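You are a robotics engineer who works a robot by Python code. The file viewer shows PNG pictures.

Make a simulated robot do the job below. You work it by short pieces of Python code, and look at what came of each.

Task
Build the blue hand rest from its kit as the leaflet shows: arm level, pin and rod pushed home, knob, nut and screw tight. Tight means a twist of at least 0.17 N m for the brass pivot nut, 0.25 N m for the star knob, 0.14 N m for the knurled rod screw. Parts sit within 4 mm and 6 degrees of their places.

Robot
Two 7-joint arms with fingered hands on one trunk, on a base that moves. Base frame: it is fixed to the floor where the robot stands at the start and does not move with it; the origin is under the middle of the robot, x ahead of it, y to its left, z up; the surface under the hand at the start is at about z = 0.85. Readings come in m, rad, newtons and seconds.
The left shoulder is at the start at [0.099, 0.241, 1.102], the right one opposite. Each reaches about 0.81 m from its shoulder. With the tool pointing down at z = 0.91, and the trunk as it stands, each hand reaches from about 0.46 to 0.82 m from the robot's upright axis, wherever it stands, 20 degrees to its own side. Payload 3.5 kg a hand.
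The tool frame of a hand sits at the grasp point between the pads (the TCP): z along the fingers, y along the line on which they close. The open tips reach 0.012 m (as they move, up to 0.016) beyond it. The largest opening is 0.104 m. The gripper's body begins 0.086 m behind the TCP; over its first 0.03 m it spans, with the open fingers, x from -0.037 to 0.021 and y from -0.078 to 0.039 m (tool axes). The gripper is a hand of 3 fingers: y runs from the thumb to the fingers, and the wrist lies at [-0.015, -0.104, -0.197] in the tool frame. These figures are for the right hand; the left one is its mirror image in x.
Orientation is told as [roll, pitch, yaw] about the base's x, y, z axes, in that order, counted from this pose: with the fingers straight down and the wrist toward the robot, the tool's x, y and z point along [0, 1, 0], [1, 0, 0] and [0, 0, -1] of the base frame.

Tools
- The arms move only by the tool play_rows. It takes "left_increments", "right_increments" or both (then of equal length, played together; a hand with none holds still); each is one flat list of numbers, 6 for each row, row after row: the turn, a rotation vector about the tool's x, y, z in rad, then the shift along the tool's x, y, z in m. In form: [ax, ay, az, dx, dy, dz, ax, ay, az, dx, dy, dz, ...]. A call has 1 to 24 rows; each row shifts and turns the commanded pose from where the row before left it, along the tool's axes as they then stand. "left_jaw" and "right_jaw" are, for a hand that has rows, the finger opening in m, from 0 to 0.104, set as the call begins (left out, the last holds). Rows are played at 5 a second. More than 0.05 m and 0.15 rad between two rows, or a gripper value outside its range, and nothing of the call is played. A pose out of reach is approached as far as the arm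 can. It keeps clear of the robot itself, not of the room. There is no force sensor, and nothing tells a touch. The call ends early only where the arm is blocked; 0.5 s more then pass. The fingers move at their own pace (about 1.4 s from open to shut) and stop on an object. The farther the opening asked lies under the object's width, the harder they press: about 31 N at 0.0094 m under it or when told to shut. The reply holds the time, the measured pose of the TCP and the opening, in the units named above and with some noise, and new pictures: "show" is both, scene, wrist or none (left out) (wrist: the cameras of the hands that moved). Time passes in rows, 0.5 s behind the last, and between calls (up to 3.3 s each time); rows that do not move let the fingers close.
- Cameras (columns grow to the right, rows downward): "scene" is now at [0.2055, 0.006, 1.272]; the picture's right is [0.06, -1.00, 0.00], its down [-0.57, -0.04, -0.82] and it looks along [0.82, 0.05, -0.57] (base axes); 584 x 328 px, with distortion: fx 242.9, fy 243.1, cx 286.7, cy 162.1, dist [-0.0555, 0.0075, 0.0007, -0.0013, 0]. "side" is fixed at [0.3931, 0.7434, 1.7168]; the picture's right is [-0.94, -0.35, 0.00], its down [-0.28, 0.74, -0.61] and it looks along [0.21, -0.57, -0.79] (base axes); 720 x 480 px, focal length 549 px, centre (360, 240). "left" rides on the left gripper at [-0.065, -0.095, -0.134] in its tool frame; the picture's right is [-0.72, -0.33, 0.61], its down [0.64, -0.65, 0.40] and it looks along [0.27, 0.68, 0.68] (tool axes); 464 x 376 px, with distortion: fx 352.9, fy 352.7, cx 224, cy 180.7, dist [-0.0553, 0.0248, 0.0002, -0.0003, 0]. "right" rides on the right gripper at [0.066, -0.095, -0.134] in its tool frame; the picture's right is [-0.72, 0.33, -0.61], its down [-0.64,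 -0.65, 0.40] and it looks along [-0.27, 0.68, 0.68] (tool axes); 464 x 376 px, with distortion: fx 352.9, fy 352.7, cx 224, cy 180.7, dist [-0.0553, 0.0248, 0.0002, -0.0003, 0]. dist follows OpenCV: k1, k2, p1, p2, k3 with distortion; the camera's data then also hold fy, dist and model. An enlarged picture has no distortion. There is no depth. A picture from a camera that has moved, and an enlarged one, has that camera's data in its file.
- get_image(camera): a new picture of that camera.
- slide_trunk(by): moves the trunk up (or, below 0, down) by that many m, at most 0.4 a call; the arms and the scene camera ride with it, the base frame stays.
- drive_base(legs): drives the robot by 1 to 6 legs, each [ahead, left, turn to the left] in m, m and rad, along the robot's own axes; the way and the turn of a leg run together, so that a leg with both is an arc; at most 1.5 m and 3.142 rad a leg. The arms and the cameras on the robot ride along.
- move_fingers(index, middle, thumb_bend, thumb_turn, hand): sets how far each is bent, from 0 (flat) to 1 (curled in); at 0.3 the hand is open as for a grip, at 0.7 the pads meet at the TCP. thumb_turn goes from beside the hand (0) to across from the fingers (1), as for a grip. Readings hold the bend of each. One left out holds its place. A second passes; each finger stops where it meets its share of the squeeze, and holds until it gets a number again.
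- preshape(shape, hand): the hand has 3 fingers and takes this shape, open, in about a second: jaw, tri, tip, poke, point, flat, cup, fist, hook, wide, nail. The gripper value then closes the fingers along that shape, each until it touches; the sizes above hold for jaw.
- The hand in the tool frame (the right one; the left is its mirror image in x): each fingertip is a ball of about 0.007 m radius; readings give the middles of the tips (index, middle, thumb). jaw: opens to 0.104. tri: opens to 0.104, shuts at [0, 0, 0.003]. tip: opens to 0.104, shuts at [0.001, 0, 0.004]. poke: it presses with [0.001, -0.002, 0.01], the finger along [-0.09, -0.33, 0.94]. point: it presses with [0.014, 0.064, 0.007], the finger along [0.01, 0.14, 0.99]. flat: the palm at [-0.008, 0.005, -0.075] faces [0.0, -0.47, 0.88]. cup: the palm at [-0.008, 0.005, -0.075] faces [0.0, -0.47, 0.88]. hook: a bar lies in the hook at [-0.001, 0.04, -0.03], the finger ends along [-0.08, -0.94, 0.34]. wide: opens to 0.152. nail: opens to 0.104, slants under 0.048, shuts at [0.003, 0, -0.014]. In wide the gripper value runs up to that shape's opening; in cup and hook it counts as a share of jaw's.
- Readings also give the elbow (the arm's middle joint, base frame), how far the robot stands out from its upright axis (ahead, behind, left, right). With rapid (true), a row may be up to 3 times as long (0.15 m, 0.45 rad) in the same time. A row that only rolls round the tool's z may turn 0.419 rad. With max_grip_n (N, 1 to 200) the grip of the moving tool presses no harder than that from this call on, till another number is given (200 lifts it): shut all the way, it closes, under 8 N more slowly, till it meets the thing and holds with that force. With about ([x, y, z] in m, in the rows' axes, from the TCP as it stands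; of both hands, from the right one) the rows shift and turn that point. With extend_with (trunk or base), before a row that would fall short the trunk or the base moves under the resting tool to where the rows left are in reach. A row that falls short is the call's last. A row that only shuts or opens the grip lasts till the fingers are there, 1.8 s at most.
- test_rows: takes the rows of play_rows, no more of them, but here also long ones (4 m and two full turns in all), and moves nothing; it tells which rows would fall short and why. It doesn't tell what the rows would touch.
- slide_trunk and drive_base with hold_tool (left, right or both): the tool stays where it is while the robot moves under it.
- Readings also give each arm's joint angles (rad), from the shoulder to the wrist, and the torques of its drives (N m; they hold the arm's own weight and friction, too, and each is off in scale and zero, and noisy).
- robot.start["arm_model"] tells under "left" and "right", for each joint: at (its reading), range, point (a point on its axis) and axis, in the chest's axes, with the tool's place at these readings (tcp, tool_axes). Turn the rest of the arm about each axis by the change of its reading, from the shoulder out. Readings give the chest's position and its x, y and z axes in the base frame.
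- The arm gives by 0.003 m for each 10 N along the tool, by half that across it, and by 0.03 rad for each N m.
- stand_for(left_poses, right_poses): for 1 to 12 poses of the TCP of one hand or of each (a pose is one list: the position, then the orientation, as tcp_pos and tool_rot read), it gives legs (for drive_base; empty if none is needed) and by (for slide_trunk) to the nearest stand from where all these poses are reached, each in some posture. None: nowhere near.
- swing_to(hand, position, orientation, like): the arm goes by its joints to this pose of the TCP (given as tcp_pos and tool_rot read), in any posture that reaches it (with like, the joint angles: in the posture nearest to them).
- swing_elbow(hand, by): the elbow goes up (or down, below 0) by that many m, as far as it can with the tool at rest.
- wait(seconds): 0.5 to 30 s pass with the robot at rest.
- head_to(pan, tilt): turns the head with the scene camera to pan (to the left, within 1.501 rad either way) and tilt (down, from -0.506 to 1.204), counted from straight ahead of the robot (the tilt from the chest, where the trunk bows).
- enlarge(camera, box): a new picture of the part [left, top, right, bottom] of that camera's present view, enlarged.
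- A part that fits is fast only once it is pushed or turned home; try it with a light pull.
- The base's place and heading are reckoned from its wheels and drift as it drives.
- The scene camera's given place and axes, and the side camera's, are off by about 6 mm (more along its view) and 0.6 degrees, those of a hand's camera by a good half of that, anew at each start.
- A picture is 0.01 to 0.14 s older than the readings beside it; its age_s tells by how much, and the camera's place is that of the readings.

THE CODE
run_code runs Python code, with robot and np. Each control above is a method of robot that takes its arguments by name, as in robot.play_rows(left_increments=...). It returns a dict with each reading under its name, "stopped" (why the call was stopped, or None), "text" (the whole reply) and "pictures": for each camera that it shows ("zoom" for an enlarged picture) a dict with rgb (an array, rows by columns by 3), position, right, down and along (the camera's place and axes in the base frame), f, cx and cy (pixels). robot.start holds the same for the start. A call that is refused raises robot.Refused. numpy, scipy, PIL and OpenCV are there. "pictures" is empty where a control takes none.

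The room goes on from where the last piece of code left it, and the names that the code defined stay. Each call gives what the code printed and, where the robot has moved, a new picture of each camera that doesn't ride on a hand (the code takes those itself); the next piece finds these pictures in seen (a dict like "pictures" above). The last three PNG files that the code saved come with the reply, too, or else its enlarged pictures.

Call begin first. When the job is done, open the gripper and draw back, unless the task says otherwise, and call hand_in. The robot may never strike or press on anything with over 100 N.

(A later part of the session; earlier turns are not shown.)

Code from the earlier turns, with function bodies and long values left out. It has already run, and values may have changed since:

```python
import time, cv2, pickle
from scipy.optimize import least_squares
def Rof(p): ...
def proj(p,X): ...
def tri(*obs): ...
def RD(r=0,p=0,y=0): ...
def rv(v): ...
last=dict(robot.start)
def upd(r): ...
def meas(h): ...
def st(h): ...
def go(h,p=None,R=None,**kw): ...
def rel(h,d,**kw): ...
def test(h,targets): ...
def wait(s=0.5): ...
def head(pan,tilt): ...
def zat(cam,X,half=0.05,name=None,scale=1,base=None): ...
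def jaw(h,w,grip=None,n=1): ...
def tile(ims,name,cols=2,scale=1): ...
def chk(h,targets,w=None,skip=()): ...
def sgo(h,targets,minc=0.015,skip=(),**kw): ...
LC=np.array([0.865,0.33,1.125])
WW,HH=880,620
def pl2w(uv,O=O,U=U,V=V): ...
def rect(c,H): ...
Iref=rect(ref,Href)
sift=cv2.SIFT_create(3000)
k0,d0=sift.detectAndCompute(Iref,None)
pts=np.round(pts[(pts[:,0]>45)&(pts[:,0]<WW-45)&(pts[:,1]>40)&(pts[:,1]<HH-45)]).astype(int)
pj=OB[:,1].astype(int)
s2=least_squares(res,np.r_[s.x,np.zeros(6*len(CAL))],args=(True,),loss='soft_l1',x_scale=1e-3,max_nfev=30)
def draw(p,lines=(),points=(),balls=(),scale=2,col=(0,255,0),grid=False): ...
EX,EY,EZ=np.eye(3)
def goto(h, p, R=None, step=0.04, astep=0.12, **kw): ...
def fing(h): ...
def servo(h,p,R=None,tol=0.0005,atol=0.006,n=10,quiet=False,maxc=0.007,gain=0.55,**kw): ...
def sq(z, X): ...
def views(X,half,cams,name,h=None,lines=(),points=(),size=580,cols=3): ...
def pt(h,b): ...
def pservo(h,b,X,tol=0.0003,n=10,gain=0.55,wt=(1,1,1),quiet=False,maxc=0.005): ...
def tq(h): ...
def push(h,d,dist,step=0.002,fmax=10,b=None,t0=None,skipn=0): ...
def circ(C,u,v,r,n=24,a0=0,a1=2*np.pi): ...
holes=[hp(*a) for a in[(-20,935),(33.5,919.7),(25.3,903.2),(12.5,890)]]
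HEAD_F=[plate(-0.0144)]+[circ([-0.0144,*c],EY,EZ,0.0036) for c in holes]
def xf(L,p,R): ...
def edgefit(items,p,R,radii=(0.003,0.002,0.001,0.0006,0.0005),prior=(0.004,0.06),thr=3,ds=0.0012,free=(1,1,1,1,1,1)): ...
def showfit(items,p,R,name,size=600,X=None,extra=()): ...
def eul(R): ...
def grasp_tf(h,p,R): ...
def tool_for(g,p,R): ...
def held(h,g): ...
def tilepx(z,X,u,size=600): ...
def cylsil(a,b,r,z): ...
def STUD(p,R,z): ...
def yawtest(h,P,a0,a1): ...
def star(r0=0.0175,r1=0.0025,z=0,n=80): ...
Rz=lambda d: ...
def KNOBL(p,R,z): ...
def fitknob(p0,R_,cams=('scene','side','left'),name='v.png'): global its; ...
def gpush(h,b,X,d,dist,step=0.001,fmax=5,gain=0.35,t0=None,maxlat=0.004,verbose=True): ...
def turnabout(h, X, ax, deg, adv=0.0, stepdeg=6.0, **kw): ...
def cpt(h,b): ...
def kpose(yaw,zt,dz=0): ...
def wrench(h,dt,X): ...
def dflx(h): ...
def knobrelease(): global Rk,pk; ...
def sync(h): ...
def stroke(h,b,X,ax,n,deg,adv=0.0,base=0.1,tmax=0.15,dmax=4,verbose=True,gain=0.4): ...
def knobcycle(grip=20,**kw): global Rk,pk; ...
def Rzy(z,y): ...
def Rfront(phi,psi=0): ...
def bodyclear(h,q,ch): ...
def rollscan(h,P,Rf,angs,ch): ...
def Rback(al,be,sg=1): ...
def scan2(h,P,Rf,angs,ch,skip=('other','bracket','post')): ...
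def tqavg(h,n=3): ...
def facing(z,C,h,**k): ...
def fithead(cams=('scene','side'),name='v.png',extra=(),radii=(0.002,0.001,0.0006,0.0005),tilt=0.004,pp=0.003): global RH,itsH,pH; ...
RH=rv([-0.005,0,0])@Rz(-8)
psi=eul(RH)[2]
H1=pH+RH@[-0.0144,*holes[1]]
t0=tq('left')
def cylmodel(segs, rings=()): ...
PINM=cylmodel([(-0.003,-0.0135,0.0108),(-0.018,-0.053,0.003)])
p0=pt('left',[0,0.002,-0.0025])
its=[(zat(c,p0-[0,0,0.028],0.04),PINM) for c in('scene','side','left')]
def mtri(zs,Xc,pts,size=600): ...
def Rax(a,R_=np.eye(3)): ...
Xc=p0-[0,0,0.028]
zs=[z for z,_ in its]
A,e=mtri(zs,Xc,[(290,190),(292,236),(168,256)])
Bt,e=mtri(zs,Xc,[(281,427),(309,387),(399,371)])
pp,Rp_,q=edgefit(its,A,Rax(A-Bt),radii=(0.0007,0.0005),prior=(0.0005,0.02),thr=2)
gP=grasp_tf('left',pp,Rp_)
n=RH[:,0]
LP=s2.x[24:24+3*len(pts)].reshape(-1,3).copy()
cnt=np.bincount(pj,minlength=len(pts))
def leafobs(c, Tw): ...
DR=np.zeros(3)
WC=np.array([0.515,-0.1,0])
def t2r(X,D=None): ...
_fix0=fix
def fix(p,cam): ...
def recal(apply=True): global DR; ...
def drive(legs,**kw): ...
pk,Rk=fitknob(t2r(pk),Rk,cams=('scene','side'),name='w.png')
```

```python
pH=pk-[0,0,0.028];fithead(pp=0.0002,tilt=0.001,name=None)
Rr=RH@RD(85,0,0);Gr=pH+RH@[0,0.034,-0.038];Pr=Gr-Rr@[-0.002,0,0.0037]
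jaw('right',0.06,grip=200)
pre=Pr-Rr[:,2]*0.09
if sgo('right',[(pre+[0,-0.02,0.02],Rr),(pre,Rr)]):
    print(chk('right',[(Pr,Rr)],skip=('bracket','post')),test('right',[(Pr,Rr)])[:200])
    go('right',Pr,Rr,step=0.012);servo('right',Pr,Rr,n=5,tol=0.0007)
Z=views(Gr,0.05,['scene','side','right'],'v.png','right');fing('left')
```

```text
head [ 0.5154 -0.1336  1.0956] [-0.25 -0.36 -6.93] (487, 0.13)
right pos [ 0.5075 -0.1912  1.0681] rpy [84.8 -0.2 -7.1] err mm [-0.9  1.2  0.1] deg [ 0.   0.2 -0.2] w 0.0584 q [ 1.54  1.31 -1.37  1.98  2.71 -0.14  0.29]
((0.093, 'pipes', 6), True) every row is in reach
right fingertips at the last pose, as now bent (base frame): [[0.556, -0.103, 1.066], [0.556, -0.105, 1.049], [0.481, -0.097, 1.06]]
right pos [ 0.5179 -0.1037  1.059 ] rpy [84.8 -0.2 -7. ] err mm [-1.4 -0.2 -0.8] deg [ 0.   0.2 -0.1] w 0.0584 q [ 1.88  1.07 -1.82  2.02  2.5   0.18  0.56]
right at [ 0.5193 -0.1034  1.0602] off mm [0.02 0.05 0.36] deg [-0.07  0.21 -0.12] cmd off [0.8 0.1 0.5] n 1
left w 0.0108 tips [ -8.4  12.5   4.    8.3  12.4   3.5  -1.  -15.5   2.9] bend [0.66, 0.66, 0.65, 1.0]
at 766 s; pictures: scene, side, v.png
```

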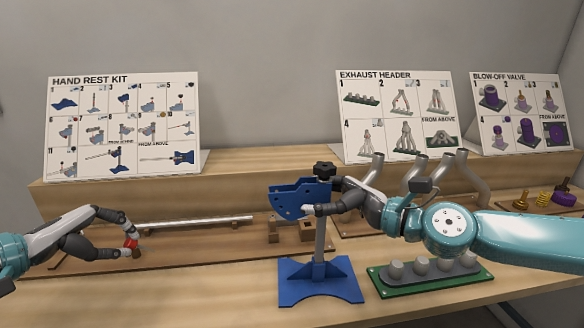

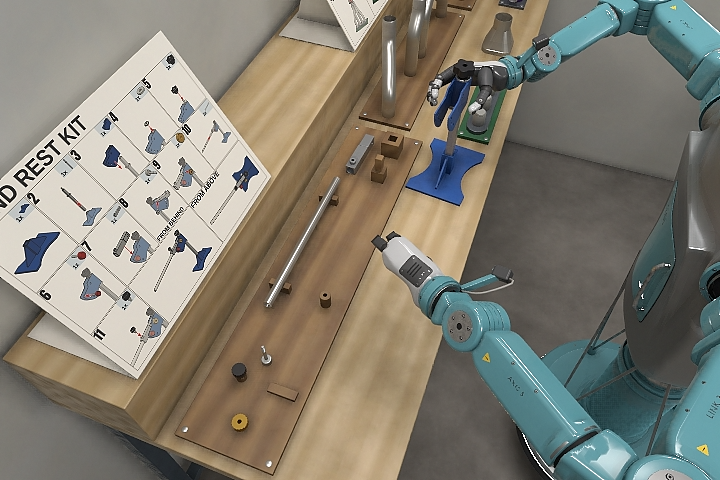

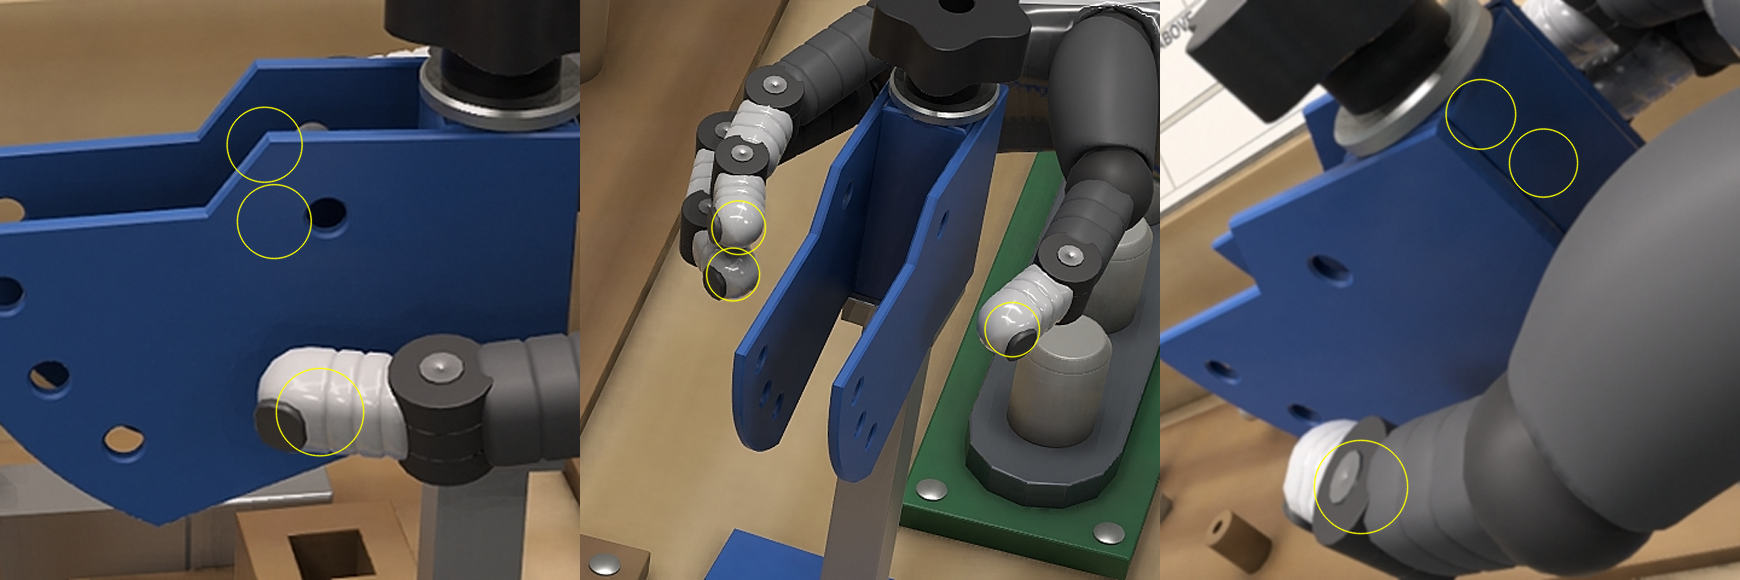

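```python
jaw('right',0.0);wait(0.7);fing('right')
fithead(name=None,tilt=0.004,pp=0.001)
psi=eul(RH)[2];n=RH[:,0];H1=pH+RH@[-0.0144,*holes[1]];print(H1)
def aimtool(g,tiplen,tip,axis,Rt0):
    # tool pose putting the held part's -z axis along `axis` with its tip at `tip`, orientation near Rt0
    a=-(Rt0@g[1])[:,2];w=np.cross(a,axis);s=np.linalg.norm(w);Q=rv(w/s*np.arctan2(s,a@axis)) if s>1e-9 else np.eye(3)
    Rt=Q@Rt0;b=g[0]+g[1]@[0,0,-tiplen];return np.array(tip)-Rt@b,Rt,b
Pf,Rf,bT=aimtool(gP,0.0575,H1-n*0.015,n,Rfront(35,psi))
way=[(np.array([0.47,0.12,1.05]),Rfront(70,-15)),(Pf+[0.0,0.06,0],Rf),(Pf,Rf)]
print(test('left',way+[(Pf+n*0.06,Rf)])[:300])
if sgo('left',way,step=0.03): servo('left',Pf,Rf,n=4)
wait(0.5)
p0,R_=held('left',gP);Xc=p0+n*0.04
its=[(zat(c,Xc,0.04),PINM) for c in('scene','side','left','right')]
o=[draw(sq(z,Xc),xf(PINM(p0,R_,z),p0,R_)+[circ(H1,RH[:,1],RH[:,2],0.0036),circ(p0+R_@[0,0,-0.0575],R_[:,0],R_[:,1],0.002)],scale=700/z['rgb'].shape[0]) for z,_ in its];tile(o,'v.png',2)
```

```text
right w 0.021 tips [  6.   16.3   3.3 -10.3  17.8   3.1  -0.5 -20.5   2.6] bend [0.63, 0.63, 0.58, 1.0]
head [ 0.5147 -0.1333  1.0955] [-0.29 -0.38 -6.71] (472, 0.15)
[ 0.5104 -0.0488  1.0658]
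every row is in reach
left fingertips at the last pose, as now bent (base frame): [[0.503, -0.064, 1.067], [0.505, -0.051, 1.079], [0.506, -0.042, 1.051]]
left pos [ 0.4395 -0.0427  1.0631] rpy [  93.   -55.  -100.7] err mm [-1.2 -0.7 -1.2] deg [-0.1 -0.1  0.1] w 0.0116 q [ 1.11  0.39 -1.4   2.22 -1.06 -1.06  0.83]
left at [ 0.4395 -0.0416  1.0642] off mm [-1.24  0.42 -0.1 ] deg [-0.13  0.   -0.19] cmd off [-1.3  0.4  0.7] n 3
at 777 s; pictures: scene, side, v.png
```

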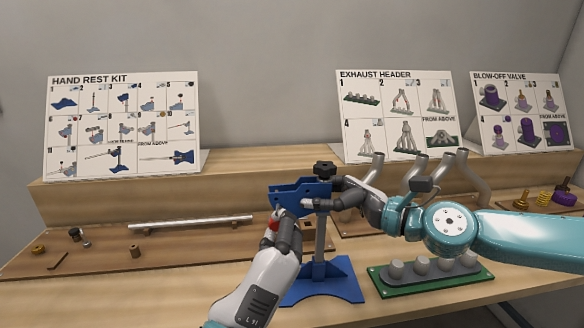

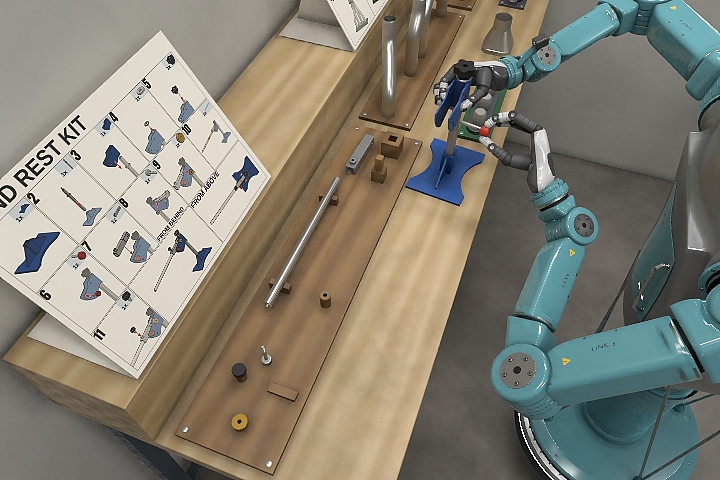

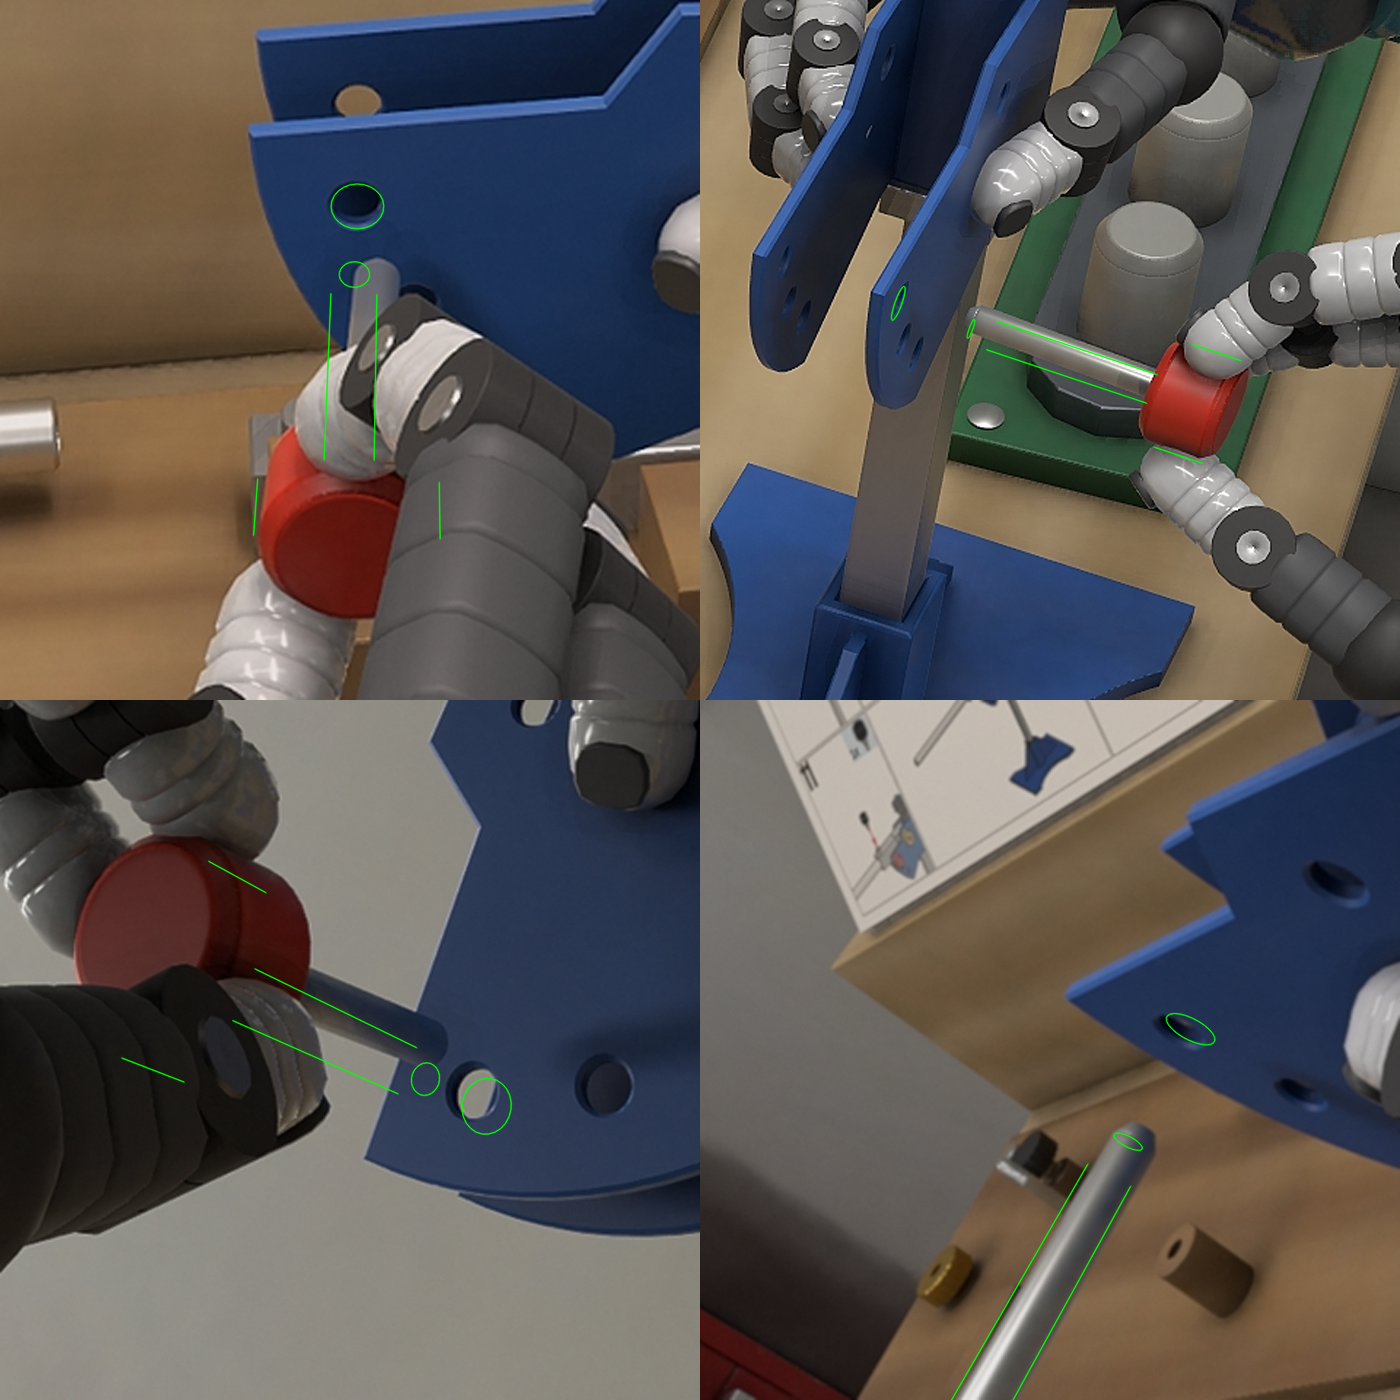

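```python
def aligncam(z,L,p,R,radii=(0.003,0.002,0.001,0.0005)):
    # shift the camera across its view so that the known model fits
    Rc=Rof(z);d=p-z['position'];Q=Rax(d)
    zz=dict(z);zz['position']=Q.T@z['position']
    for k in('right','down','along'): zz[k]=Q.T@z[k]
    p2,_,q=edgefit([(zz,L)],Q.T@p,Q.T@R,radii=radii,free=(1,1,0,0,0,0))
    s=Q@p2-p;o=dict(z);o['position']=z['position']-s;print('cam',z.get('cam'),'shift',(s*1000).round(1),q);return o
zs=[z for z,_ in its]
zs[2]=aligncam(zs[2],HEAD_F,pH,RH);zs[3]=aligncam(zs[3],HEAD_F,pH,RH)
def mt(zs0,zs,Xc,pts,size):
    ob=[]
    for z0,z,u in zip(zs0,zs,pts):
        if u is None: continue
        zz,uu=tilepx(z0,Xc,u,size);zz['position']=z['position'];ob.append((zz,uu))
    return tri(*ob)
zs0=[z for z,_ in its]
Bt,e=mt(zs0,zs,Xc,[(377,272),(273,319),(430,340),(436,437)],700);print(Bt,e)
A,e=mt(zs0,zs,Xc,[(335,555),(530,415),(145,233),None],700);print(A,e,np.linalg.norm(A-Bt))
SHANK=cylmodel([(-0.003,-0.012,0.0108),(-0.016,-0.054,0.003)])
its2=[(z,SHANK) for z in zs]
pp,Rp_,q=edgefit(its2,A,Rax(A-Bt),radii=(0.001,0.0007,0.0005),prior=(0.0005,0.02),thr=2);tip=pp+Rp_@[0,0,-0.0575];print(pp,q,'tip in head frame',RH.T@(tip-H1)*1000,'axis',RH.T@-Rp_[:,2])
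def showpin(zs,pp,Rp_,M,L,Xc,H,size=700):
    tile([draw(sq(z,Xc),xf(M(pp,Rp_,z),pp,Rp_)+[circ(H,RH[:,1],RH[:,2],0.0036),circ(pp+Rp_@[0,0,-L],Rp_[:,0],Rp_[:,1],0.002)],scale=size/z['rgb'].shape[0]) for z in zs],'v.png',2)
showpin(zs,pp,Rp_,SHANK,0.0575,Xc,H1)
```

```text
cam left shift [-1.6 -0.7  1.6] (121, 0.1)
cam right shift [-0.7  1.   0.5] (171, 0.07)
[ 0.4948 -0.0502  1.0652] [0.0003, 0.0002, 0.0004, 0.0001]
[ 0.4387 -0.0398  1.0644] [0.0011, 0.0007, 0.0009] 0.05700719785934156
[ 0.4387 -0.0403  1.0634] (220, 0.13) tip in head frame [-14.8066  -3.1095  -0.2998] axis [ 0.998  -0.0556  0.0288]
at 777 s; pictures: v.png
```

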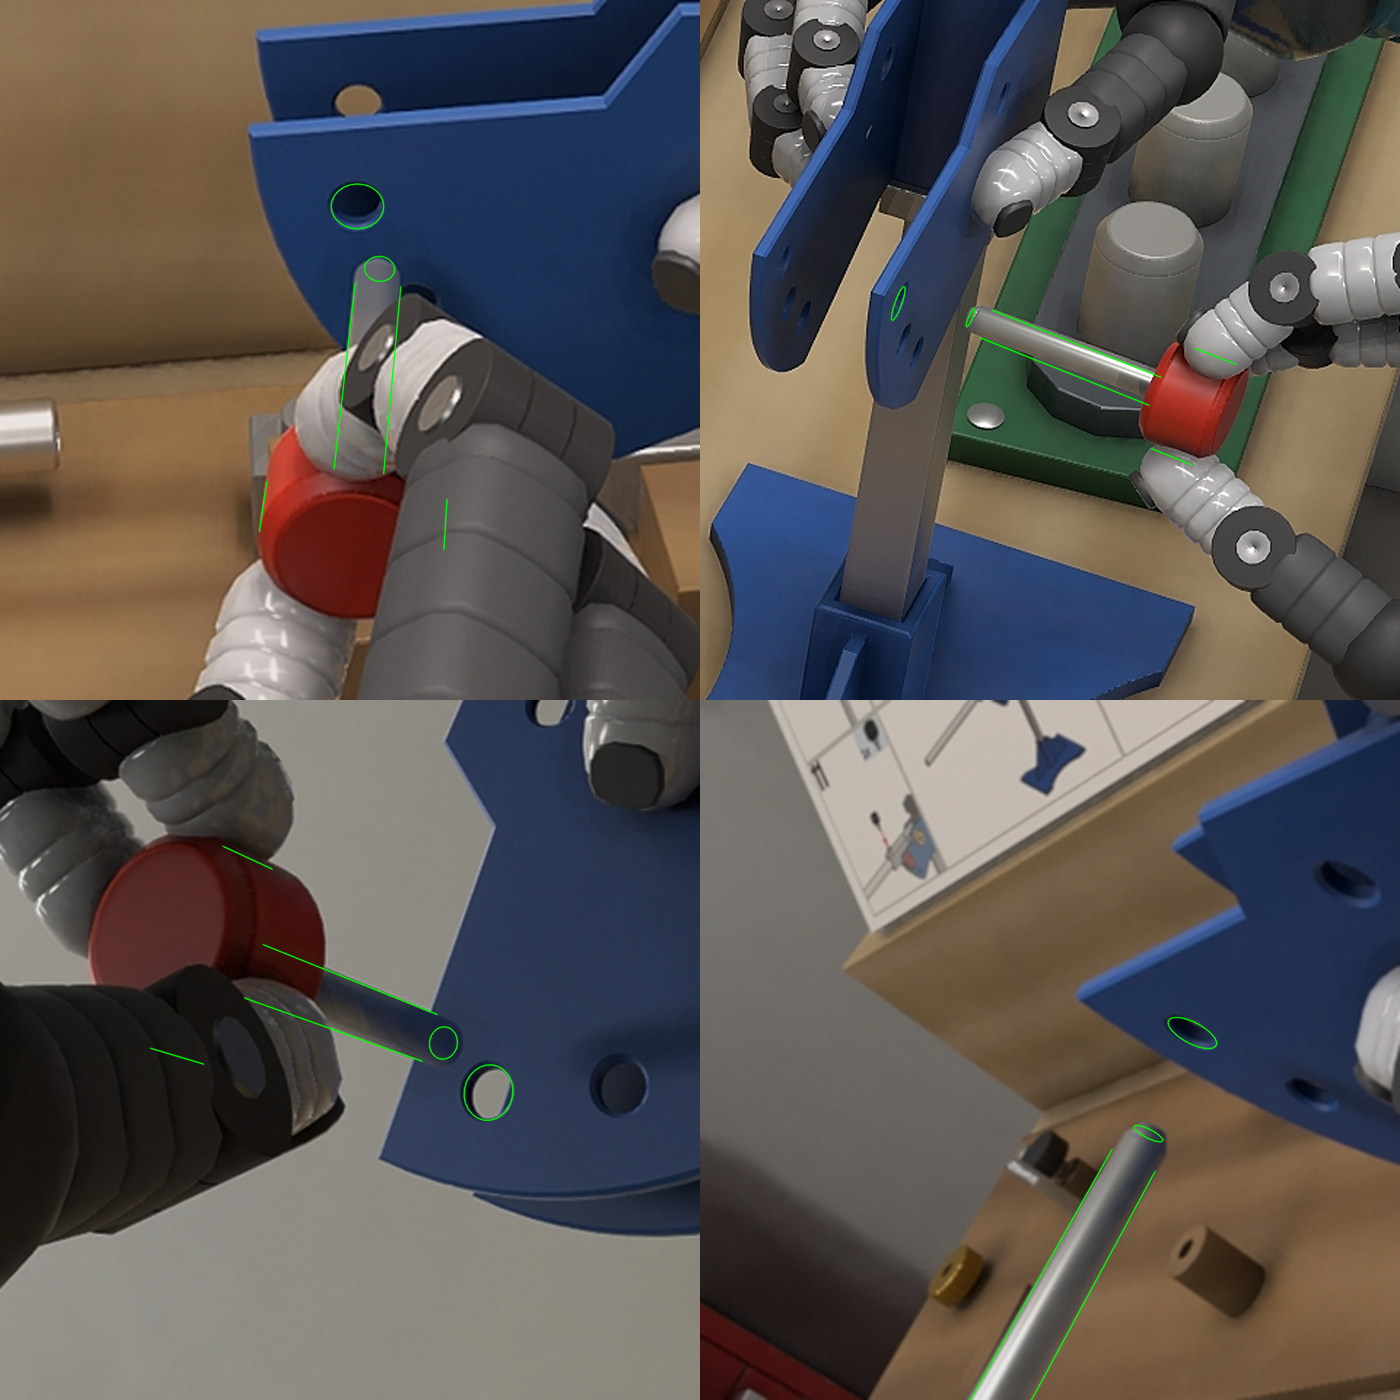

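```python
def quiet_align(z,L,p,R):
    import io,contextlib
    with contextlib.redirect_stdout(io.StringIO()): return aligncam(z,L,p,R)
def measpin(h,g,M,L,H,cams,HM=None,half=0.04):
    p0,R_=held(h,g);Xc=p0+R_@[0,0,-L*0.7]
    zs=[zat(c,Xc,half) for c in cams]
    zs=[aligncam(z,HM or HEAD_F,pH,RH) if z['cam'] in('left','right') else z for z in zs]
    pp,Rp_,q=edgefit([(z,M) for z in zs],p0,R_,radii=(0.0015,0.001,0.0007,0.0005),prior=(0.0007,0.02),thr=2)
    tip=pp+Rp_@[0,0,-L];print(q,'tip in head frame',(RH.T@(tip-H)*1000).round(2),'axis',RH.T@-Rp_[:,2])
    showpin(zs,pp,Rp_,M,L,Xc,H);return grasp_tf(h,pp,Rp_)
gP=grasp_tf('left',pp,Rp_)
Pf,Rf,bT=aimtool(gP,0.0575,H1-n*0.005,n,meas('left')[1])
goto('left',Pf,Rf,step=0.004,astep=0.02,n=5);wait(0.5)
gP=measpin('left',gP,SHANK,0.0575,H1,('scene','side','left','right'))
```

```text
left at [ 0.4501 -0.0435  1.0664] off mm [ 0.81 -0.84  0.31] deg [0.36 0.11 0.48] cmd off [-0.8  0.6  0.6] n 4
cam left shift [-0.6  0.8  1.4] (108, 0.07)
cam right shift [-0.7  1.1  0.5] (162, 0.08)
(197, 0.14) tip in head frame [-4.13  1.58 -0.51] axis [ 0.9986  0.0523 -0.0062]
at 782 s; pictures: scene, side, v.png
```

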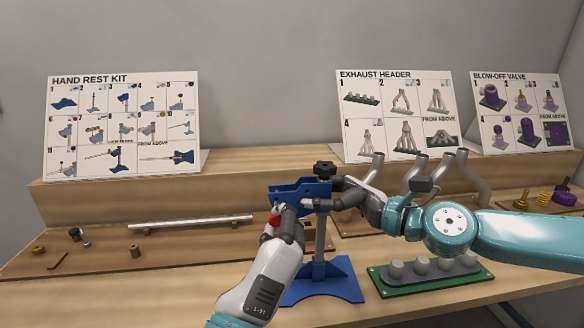

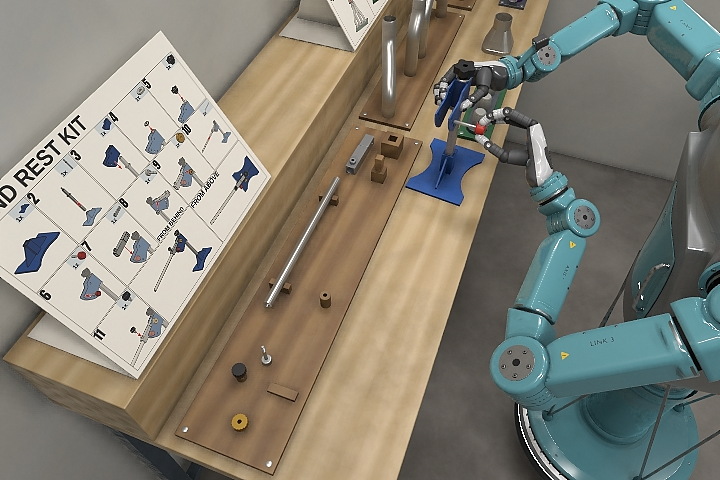

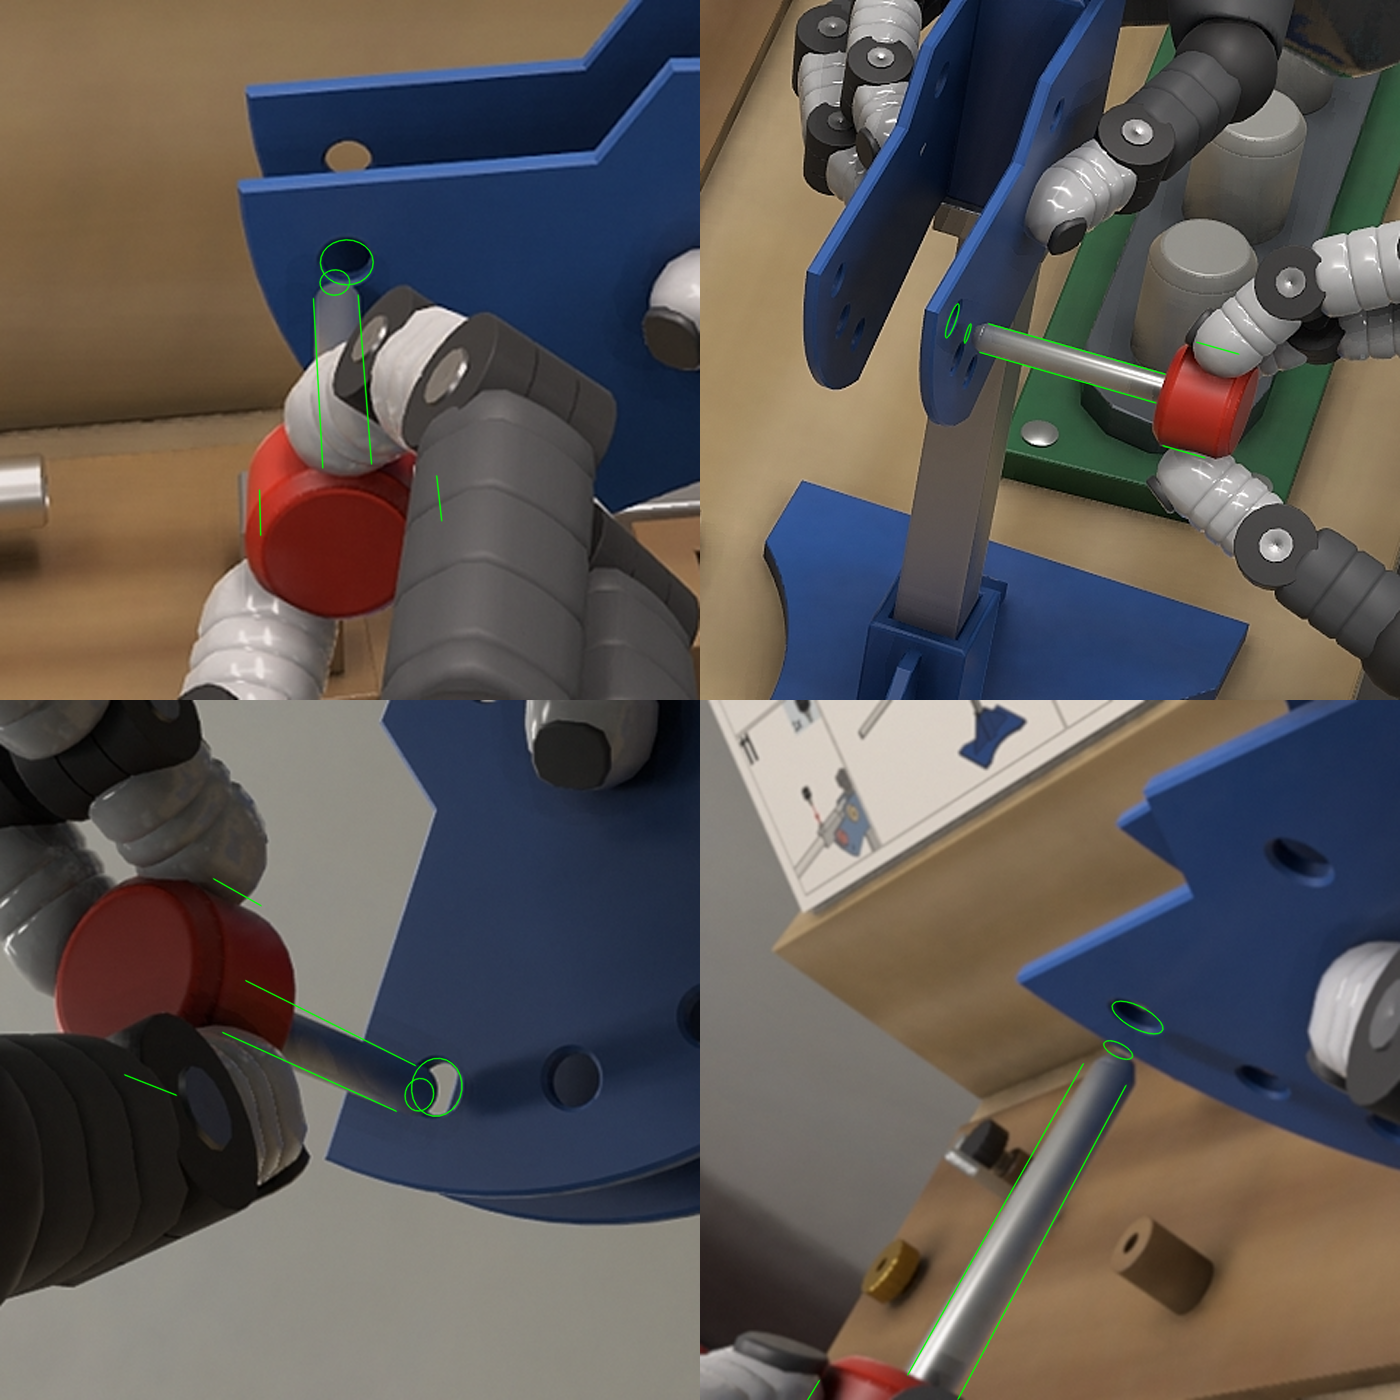

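```python
def measpin(h,g,M,L,H,cams,HM=None,half=0.04,pts=None,auto=True):
    global zsP,XcP
    if pts is None:
        p0,R_=held(h,g);XcP=p0+R_@[0,0,-L*0.7]
        zs=[zat(c,XcP,half) for c in cams]
        zsP=[aligncam(z,HM or HEAD_F,pH,RH) if z['cam'] in('left','right') else z for z in zs];pr=(0.0007,0.015)
    else:
        A,e1=mtri(zsP,XcP,pts[0],700);Bt,e2=mtri(zsP,XcP,pts[1],700);print('manual',A,e1,Bt,e2,np.linalg.norm(A-Bt))
        R_=Rax(A-Bt,held(h,g)[1]);p0=Bt+R_@[0,0,L];pr=(0.0003,0.008)
    pp,Rp_,q=edgefit([(z,M) for z in zsP],p0,R_,radii=(0.0007,0.0005) if pts else (0.001,0.0007,0.0005),prior=pr,thr=2) if auto else (p0,R_,None)
    tip=pp+Rp_@[0,0,-L];print(q,'tip in head frame',(RH.T@(tip-H)*1000).round(2),'axis',RH.T@-Rp_[:,2])
    showpin(zsP,pp,Rp_,M,L,XcP,H);return grasp_tf(h,pp,Rp_)
SHANK=cylmodel([(-0.003,-0.012,0.0108),(-0.02,-0.053,0.003)],[(0,0.0087)])
gP=measpin('left',gP,SHANK,0.057,H1,('scene','side','left','right'),auto=False)
```

```text
cam left shift [-0.6  0.7  1.4] (106, 0.08)
cam right shift [-0.7  1.   0.5] (161, 0.07)
None tip in head frame [-4.63  1.55 -0.51] axis [ 0.9986  0.0523 -0.0062]
at 782 s; pictures: v.png
```

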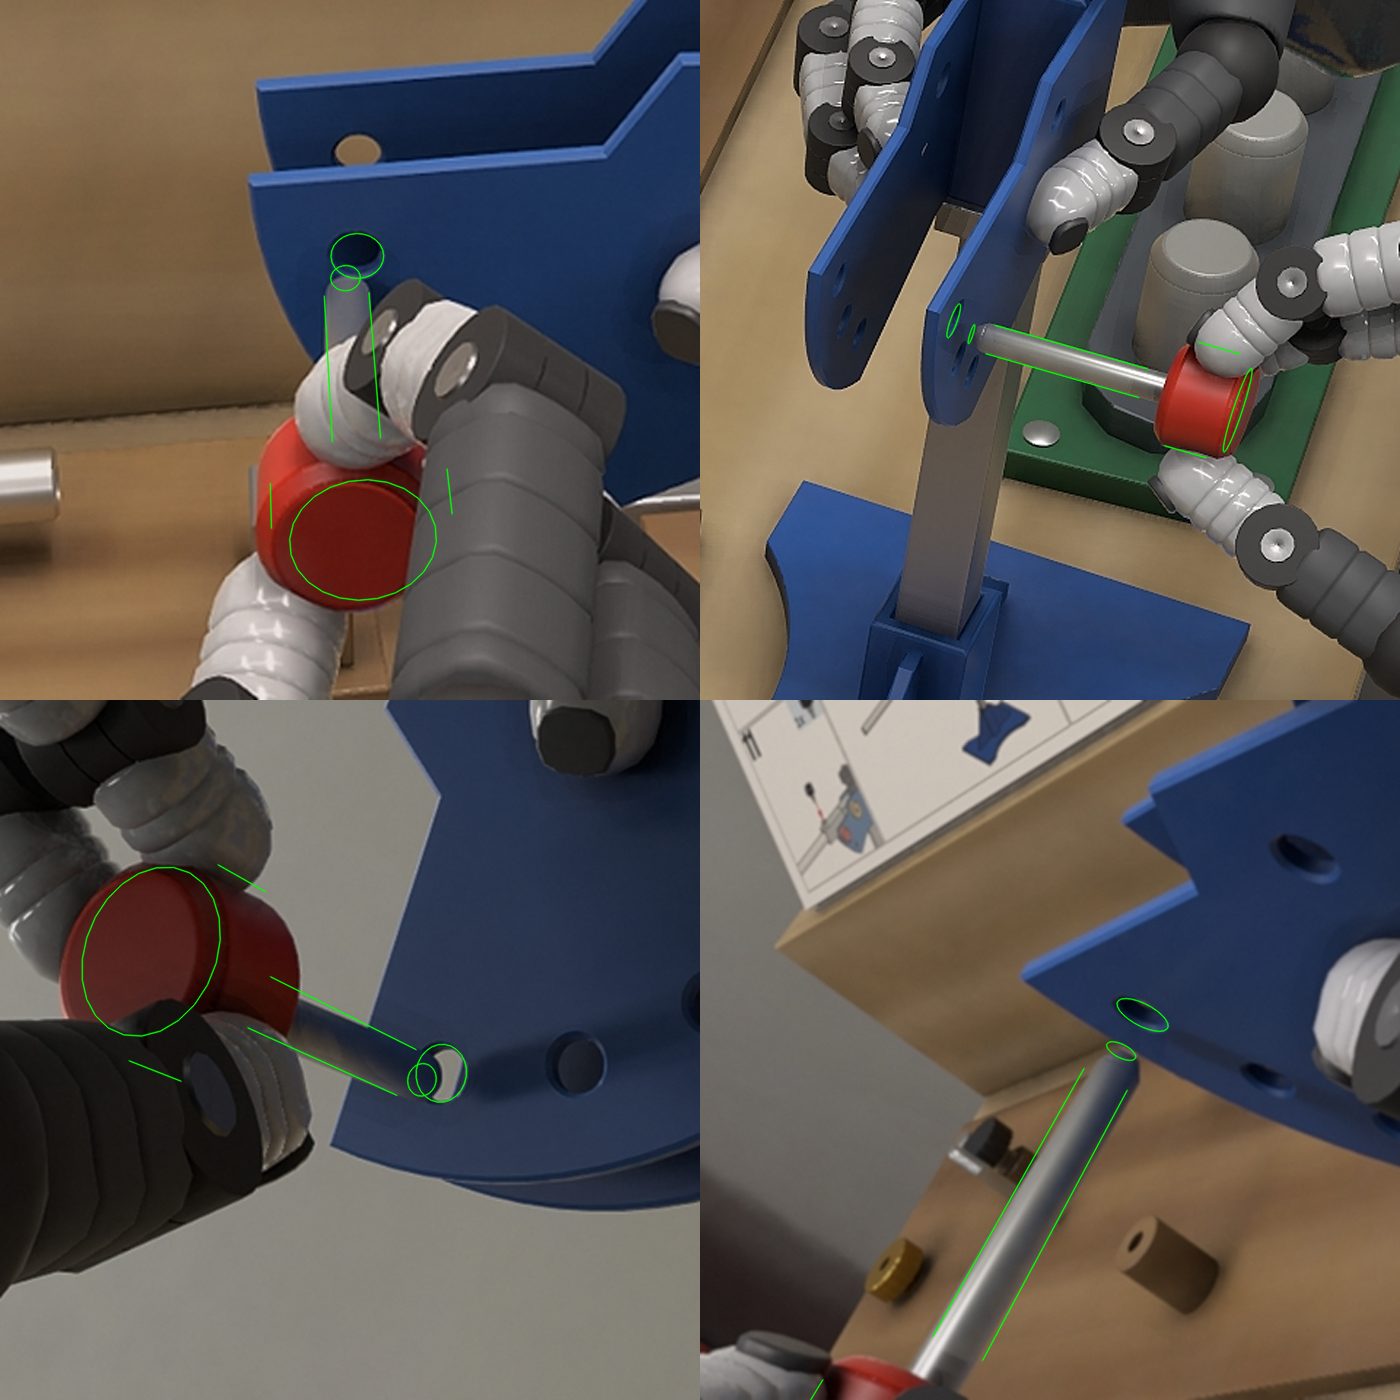

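```python
gP=measpin('left',gP,SHANK,0.057,H1,None,pts=([(343,544),(537,410),(134,250),None],[(346,287),(278,335),(418,376),(420,360)]))
```

```text
manual [ 0.4485 -0.0416  1.066 ] [0.0011, 0.0006, 0.0008] [ 0.5046 -0.0469  1.0649] [0.0003, 0.0002, 0.0001, 0.0002] 0.05632832748387343
(219, 0.11) tip in head frame [-6.33  1.27 -0.42] axis [ 0.9996  0.0195 -0.0224]
at 782 s; pictures: v.png
```

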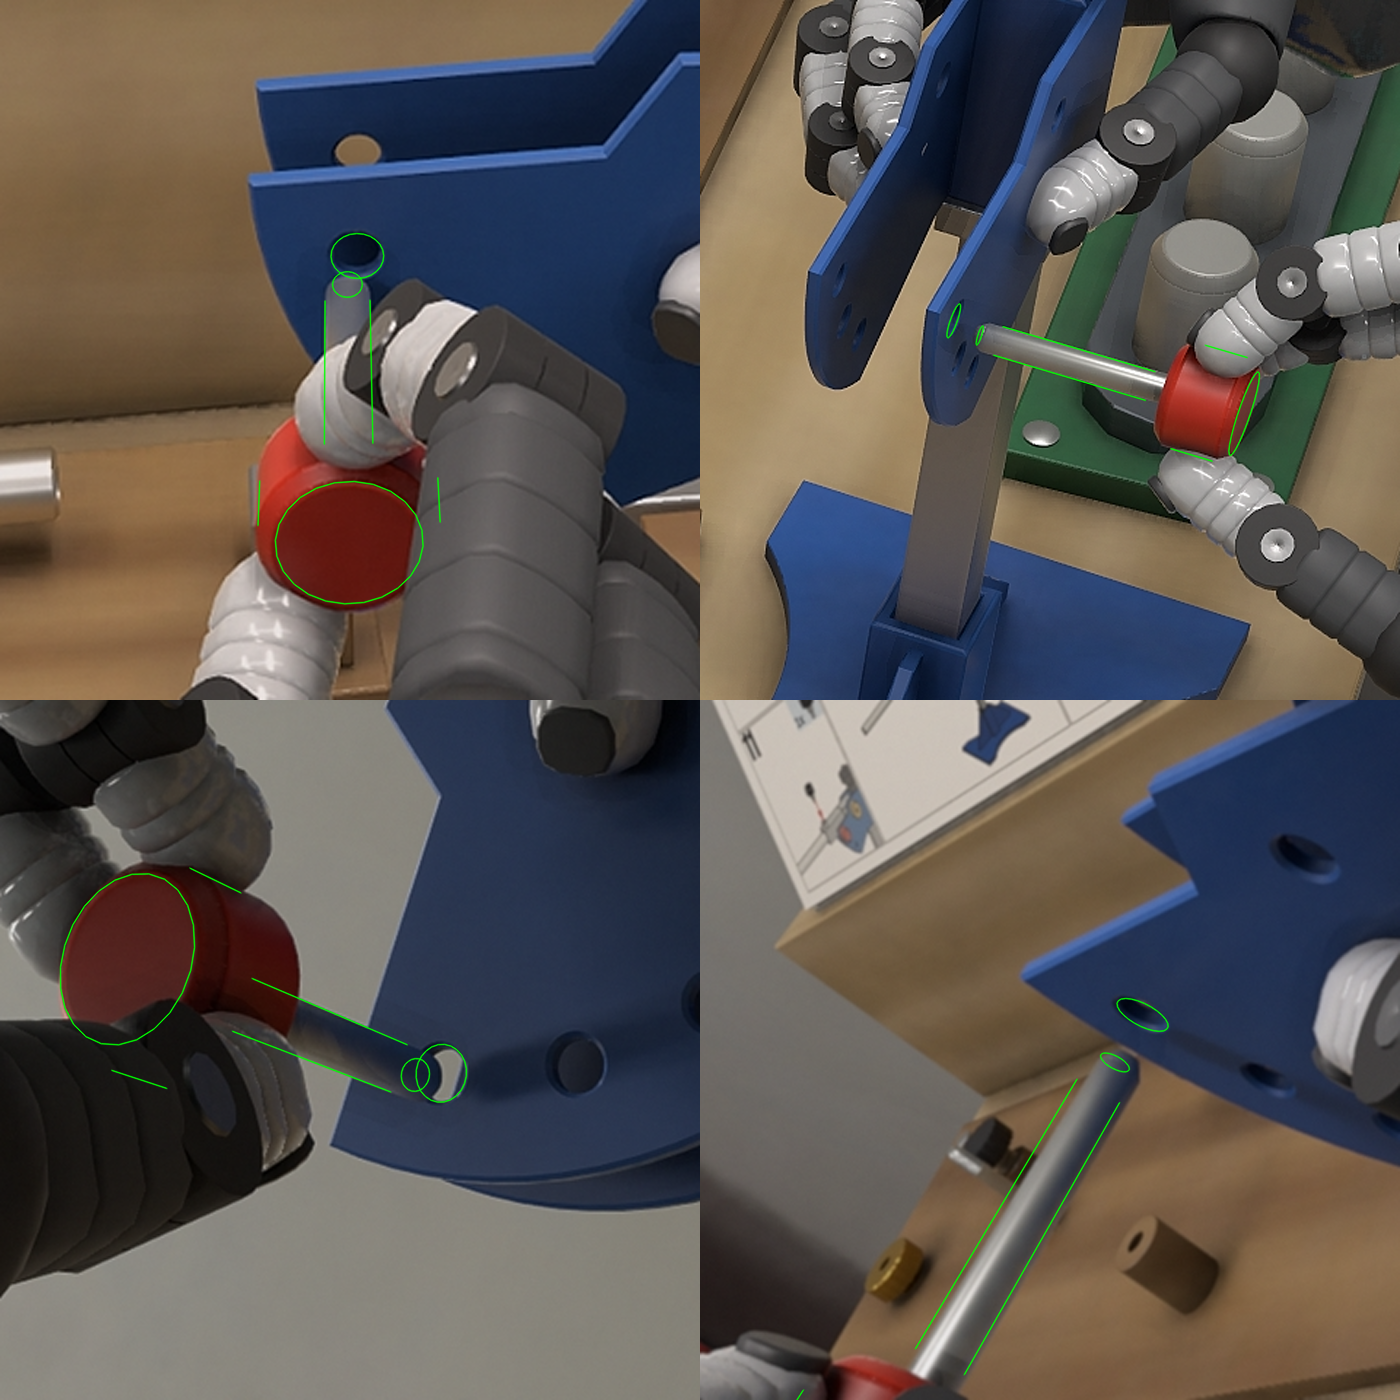

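```python
Pf,Rf,bT=aimtool(gP,0.057,H1-n*0.005,n,meas('left')[1])
goto('left',Pf,Rf,step=0.004,astep=0.02,n=3)
pservo('left',bT,H1-n*0.005,tol=0.0005,n=5)
t0=gpush('left',bT,H1,n,0.020,step=0.00125,fmax=4)
Z=views(H1,0.04,['scene','side','right'],'v.png')
```

```text
left at [ 0.4508 -0.044   1.0649] off mm [-0.53 -0.04 -0.61] deg [-0.11  0.02  0.13] cmd off [-1.1  0.7 -0.1] n 2
point off mm [-0.03 -0.21  0.74] n 4
1.2 rel [-4.2  1.5 -0.5] lag [-0.5  0.8 -0.6] F [-1.5  1.5 -0.8]
2.5 rel [-1.6  2.  -0.7] lag [ 0.9  1.8 -1. ] F [-2.1  2.  -1. ]
3.8 rel [-1.2 -0.6 -0.9] lag [ 0.2  0.1 -1.4] F [-1.2  1.7 -0.9]
5.0 rel [-0.5  0.8 -1.2] lag [-0.4  1.4 -2. ] F [-2.2  2.5 -1.1]
6.2 rel [ 1.7 -1.   0.6] lag [ 0.6 -0.  -0.5] F [-2.2  2.5 -1.4]
7.5 rel [ 2.5 -1.6 -0.5] lag [ 0.1 -0.7 -1.5] F [-2.2  2.3 -1.5]
8.8 rel [3.4 0.4 0.9] lag [-0.3  0.9 -0.2] F [-1.4  1.3 -1.4]
10.0 rel [ 5.6 -0.7  1. ] lag [0.7 0.4 0.2] F [-1.8  1.7 -1.3]
11.2 rel [ 7.6 -1.1  0.1] lag [ 1.5  0.  -0.5] F [-1.7  1.7 -1.2]
12.5 rel [ 7.5 -0.1  0.2] lag [ 0.1  1.1 -0.4] F [-0.9  1.7 -0.7]
13.7 rel [10.6 -2.  -2.8] lag [ 2.  -0.4 -3.3] F [-2.8  2.8 -1.5]
15.0 rel [10.3 -1.1  0.2] lag [ 0.4  0.4 -1.4] F [-3.1  2.9 -2. ]
16.2 rel [10.4 -0.8 -0.4] lag [-0.7  0.9 -1.8] F [-2.1  2.5 -1.8]
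17.5 rel [12.4 -1.1 -1. ] lag [ 0.1  0.9 -2.6] F [-2.9  3.1 -2.2]
18.8 rel [13.7 -2.1  1.4] lag [ 0.2  0.2 -0.6] F [-2.3  2.2 -2.5]
20.0 rel [14.8 -1.9  0.7] lag [-0.   0.3 -0.8] F [-2.3  2.4 -1.9]
at 796 s; pictures: scene, side, v.png
```

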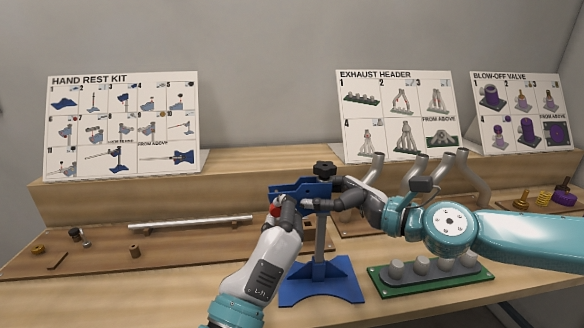

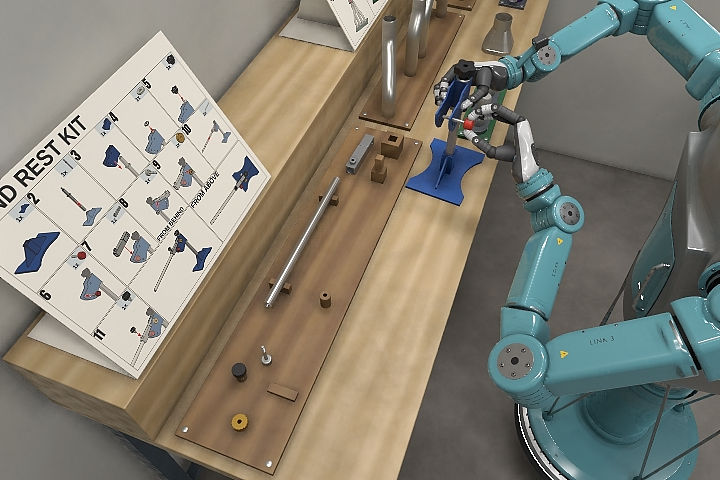

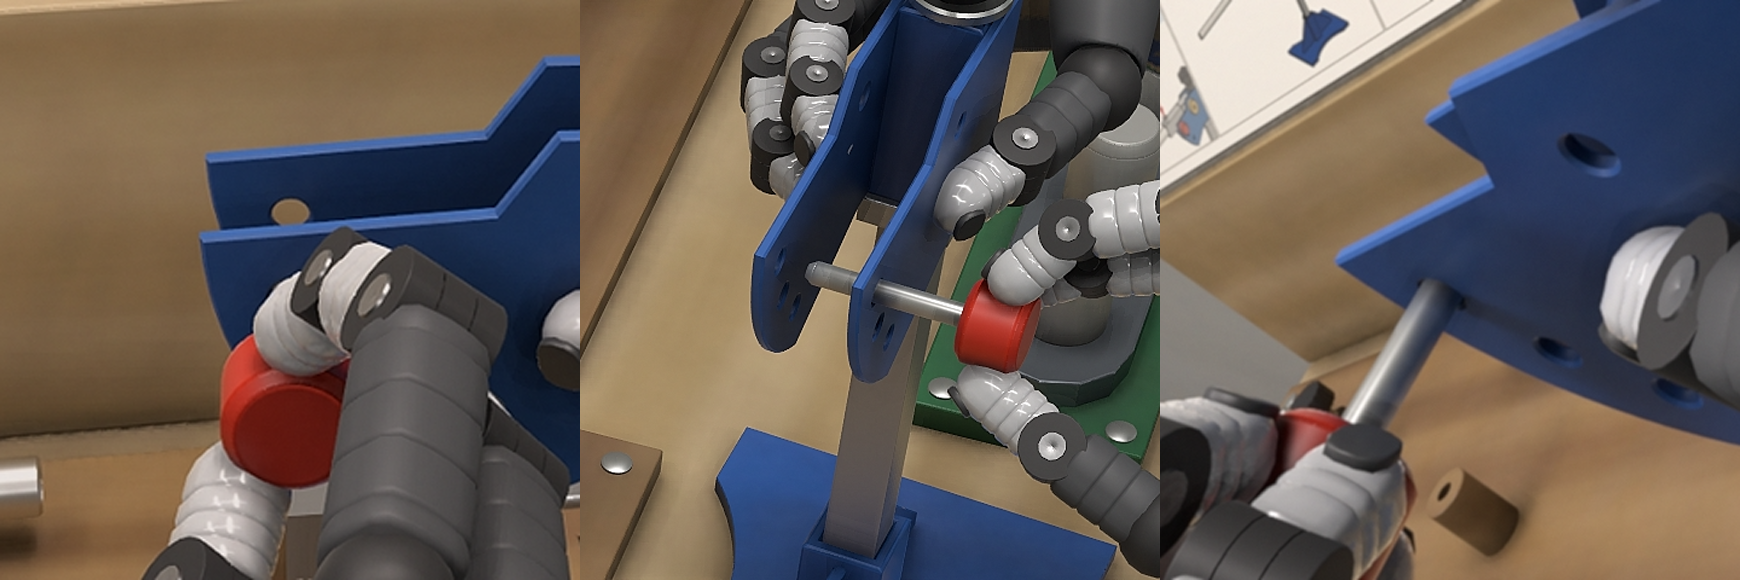

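```python
t0=gpush('left',bT,H1,n,0.008,step=0.002,fmax=3.5)
H1b=pH+RH@[0.0114,*holes[1]]
Z=views(H1b,0.025,['scene','side'],'v.png',lines=[np.array([H1,H1b+n*0.003]),circ(H1b,RH[:,1],RH[:,2],0.0033)],size=700)
```

```text
2.0 rel [16.9 -2.   0. ] lag [ 0.1  0.4 -1.3] F [-0.1 -0.1  0.1]
4.0 rel [18.7 -2.5  0.9] lag [-0.1  0.1 -0.6] F [-0.7  0.2  0.1]
6.0 rel [21.5 -2.2  0.5] lag [ 0.7  0.5 -0.7] F [-0.6 -0.3  0.5]
8.0 rel [23.6 -3.3  0. ] lag [ 0.8 -0.2 -1.1] F [-1.4  0.2 -0.1]
at 798 s; pictures: scene, side, v.png
```

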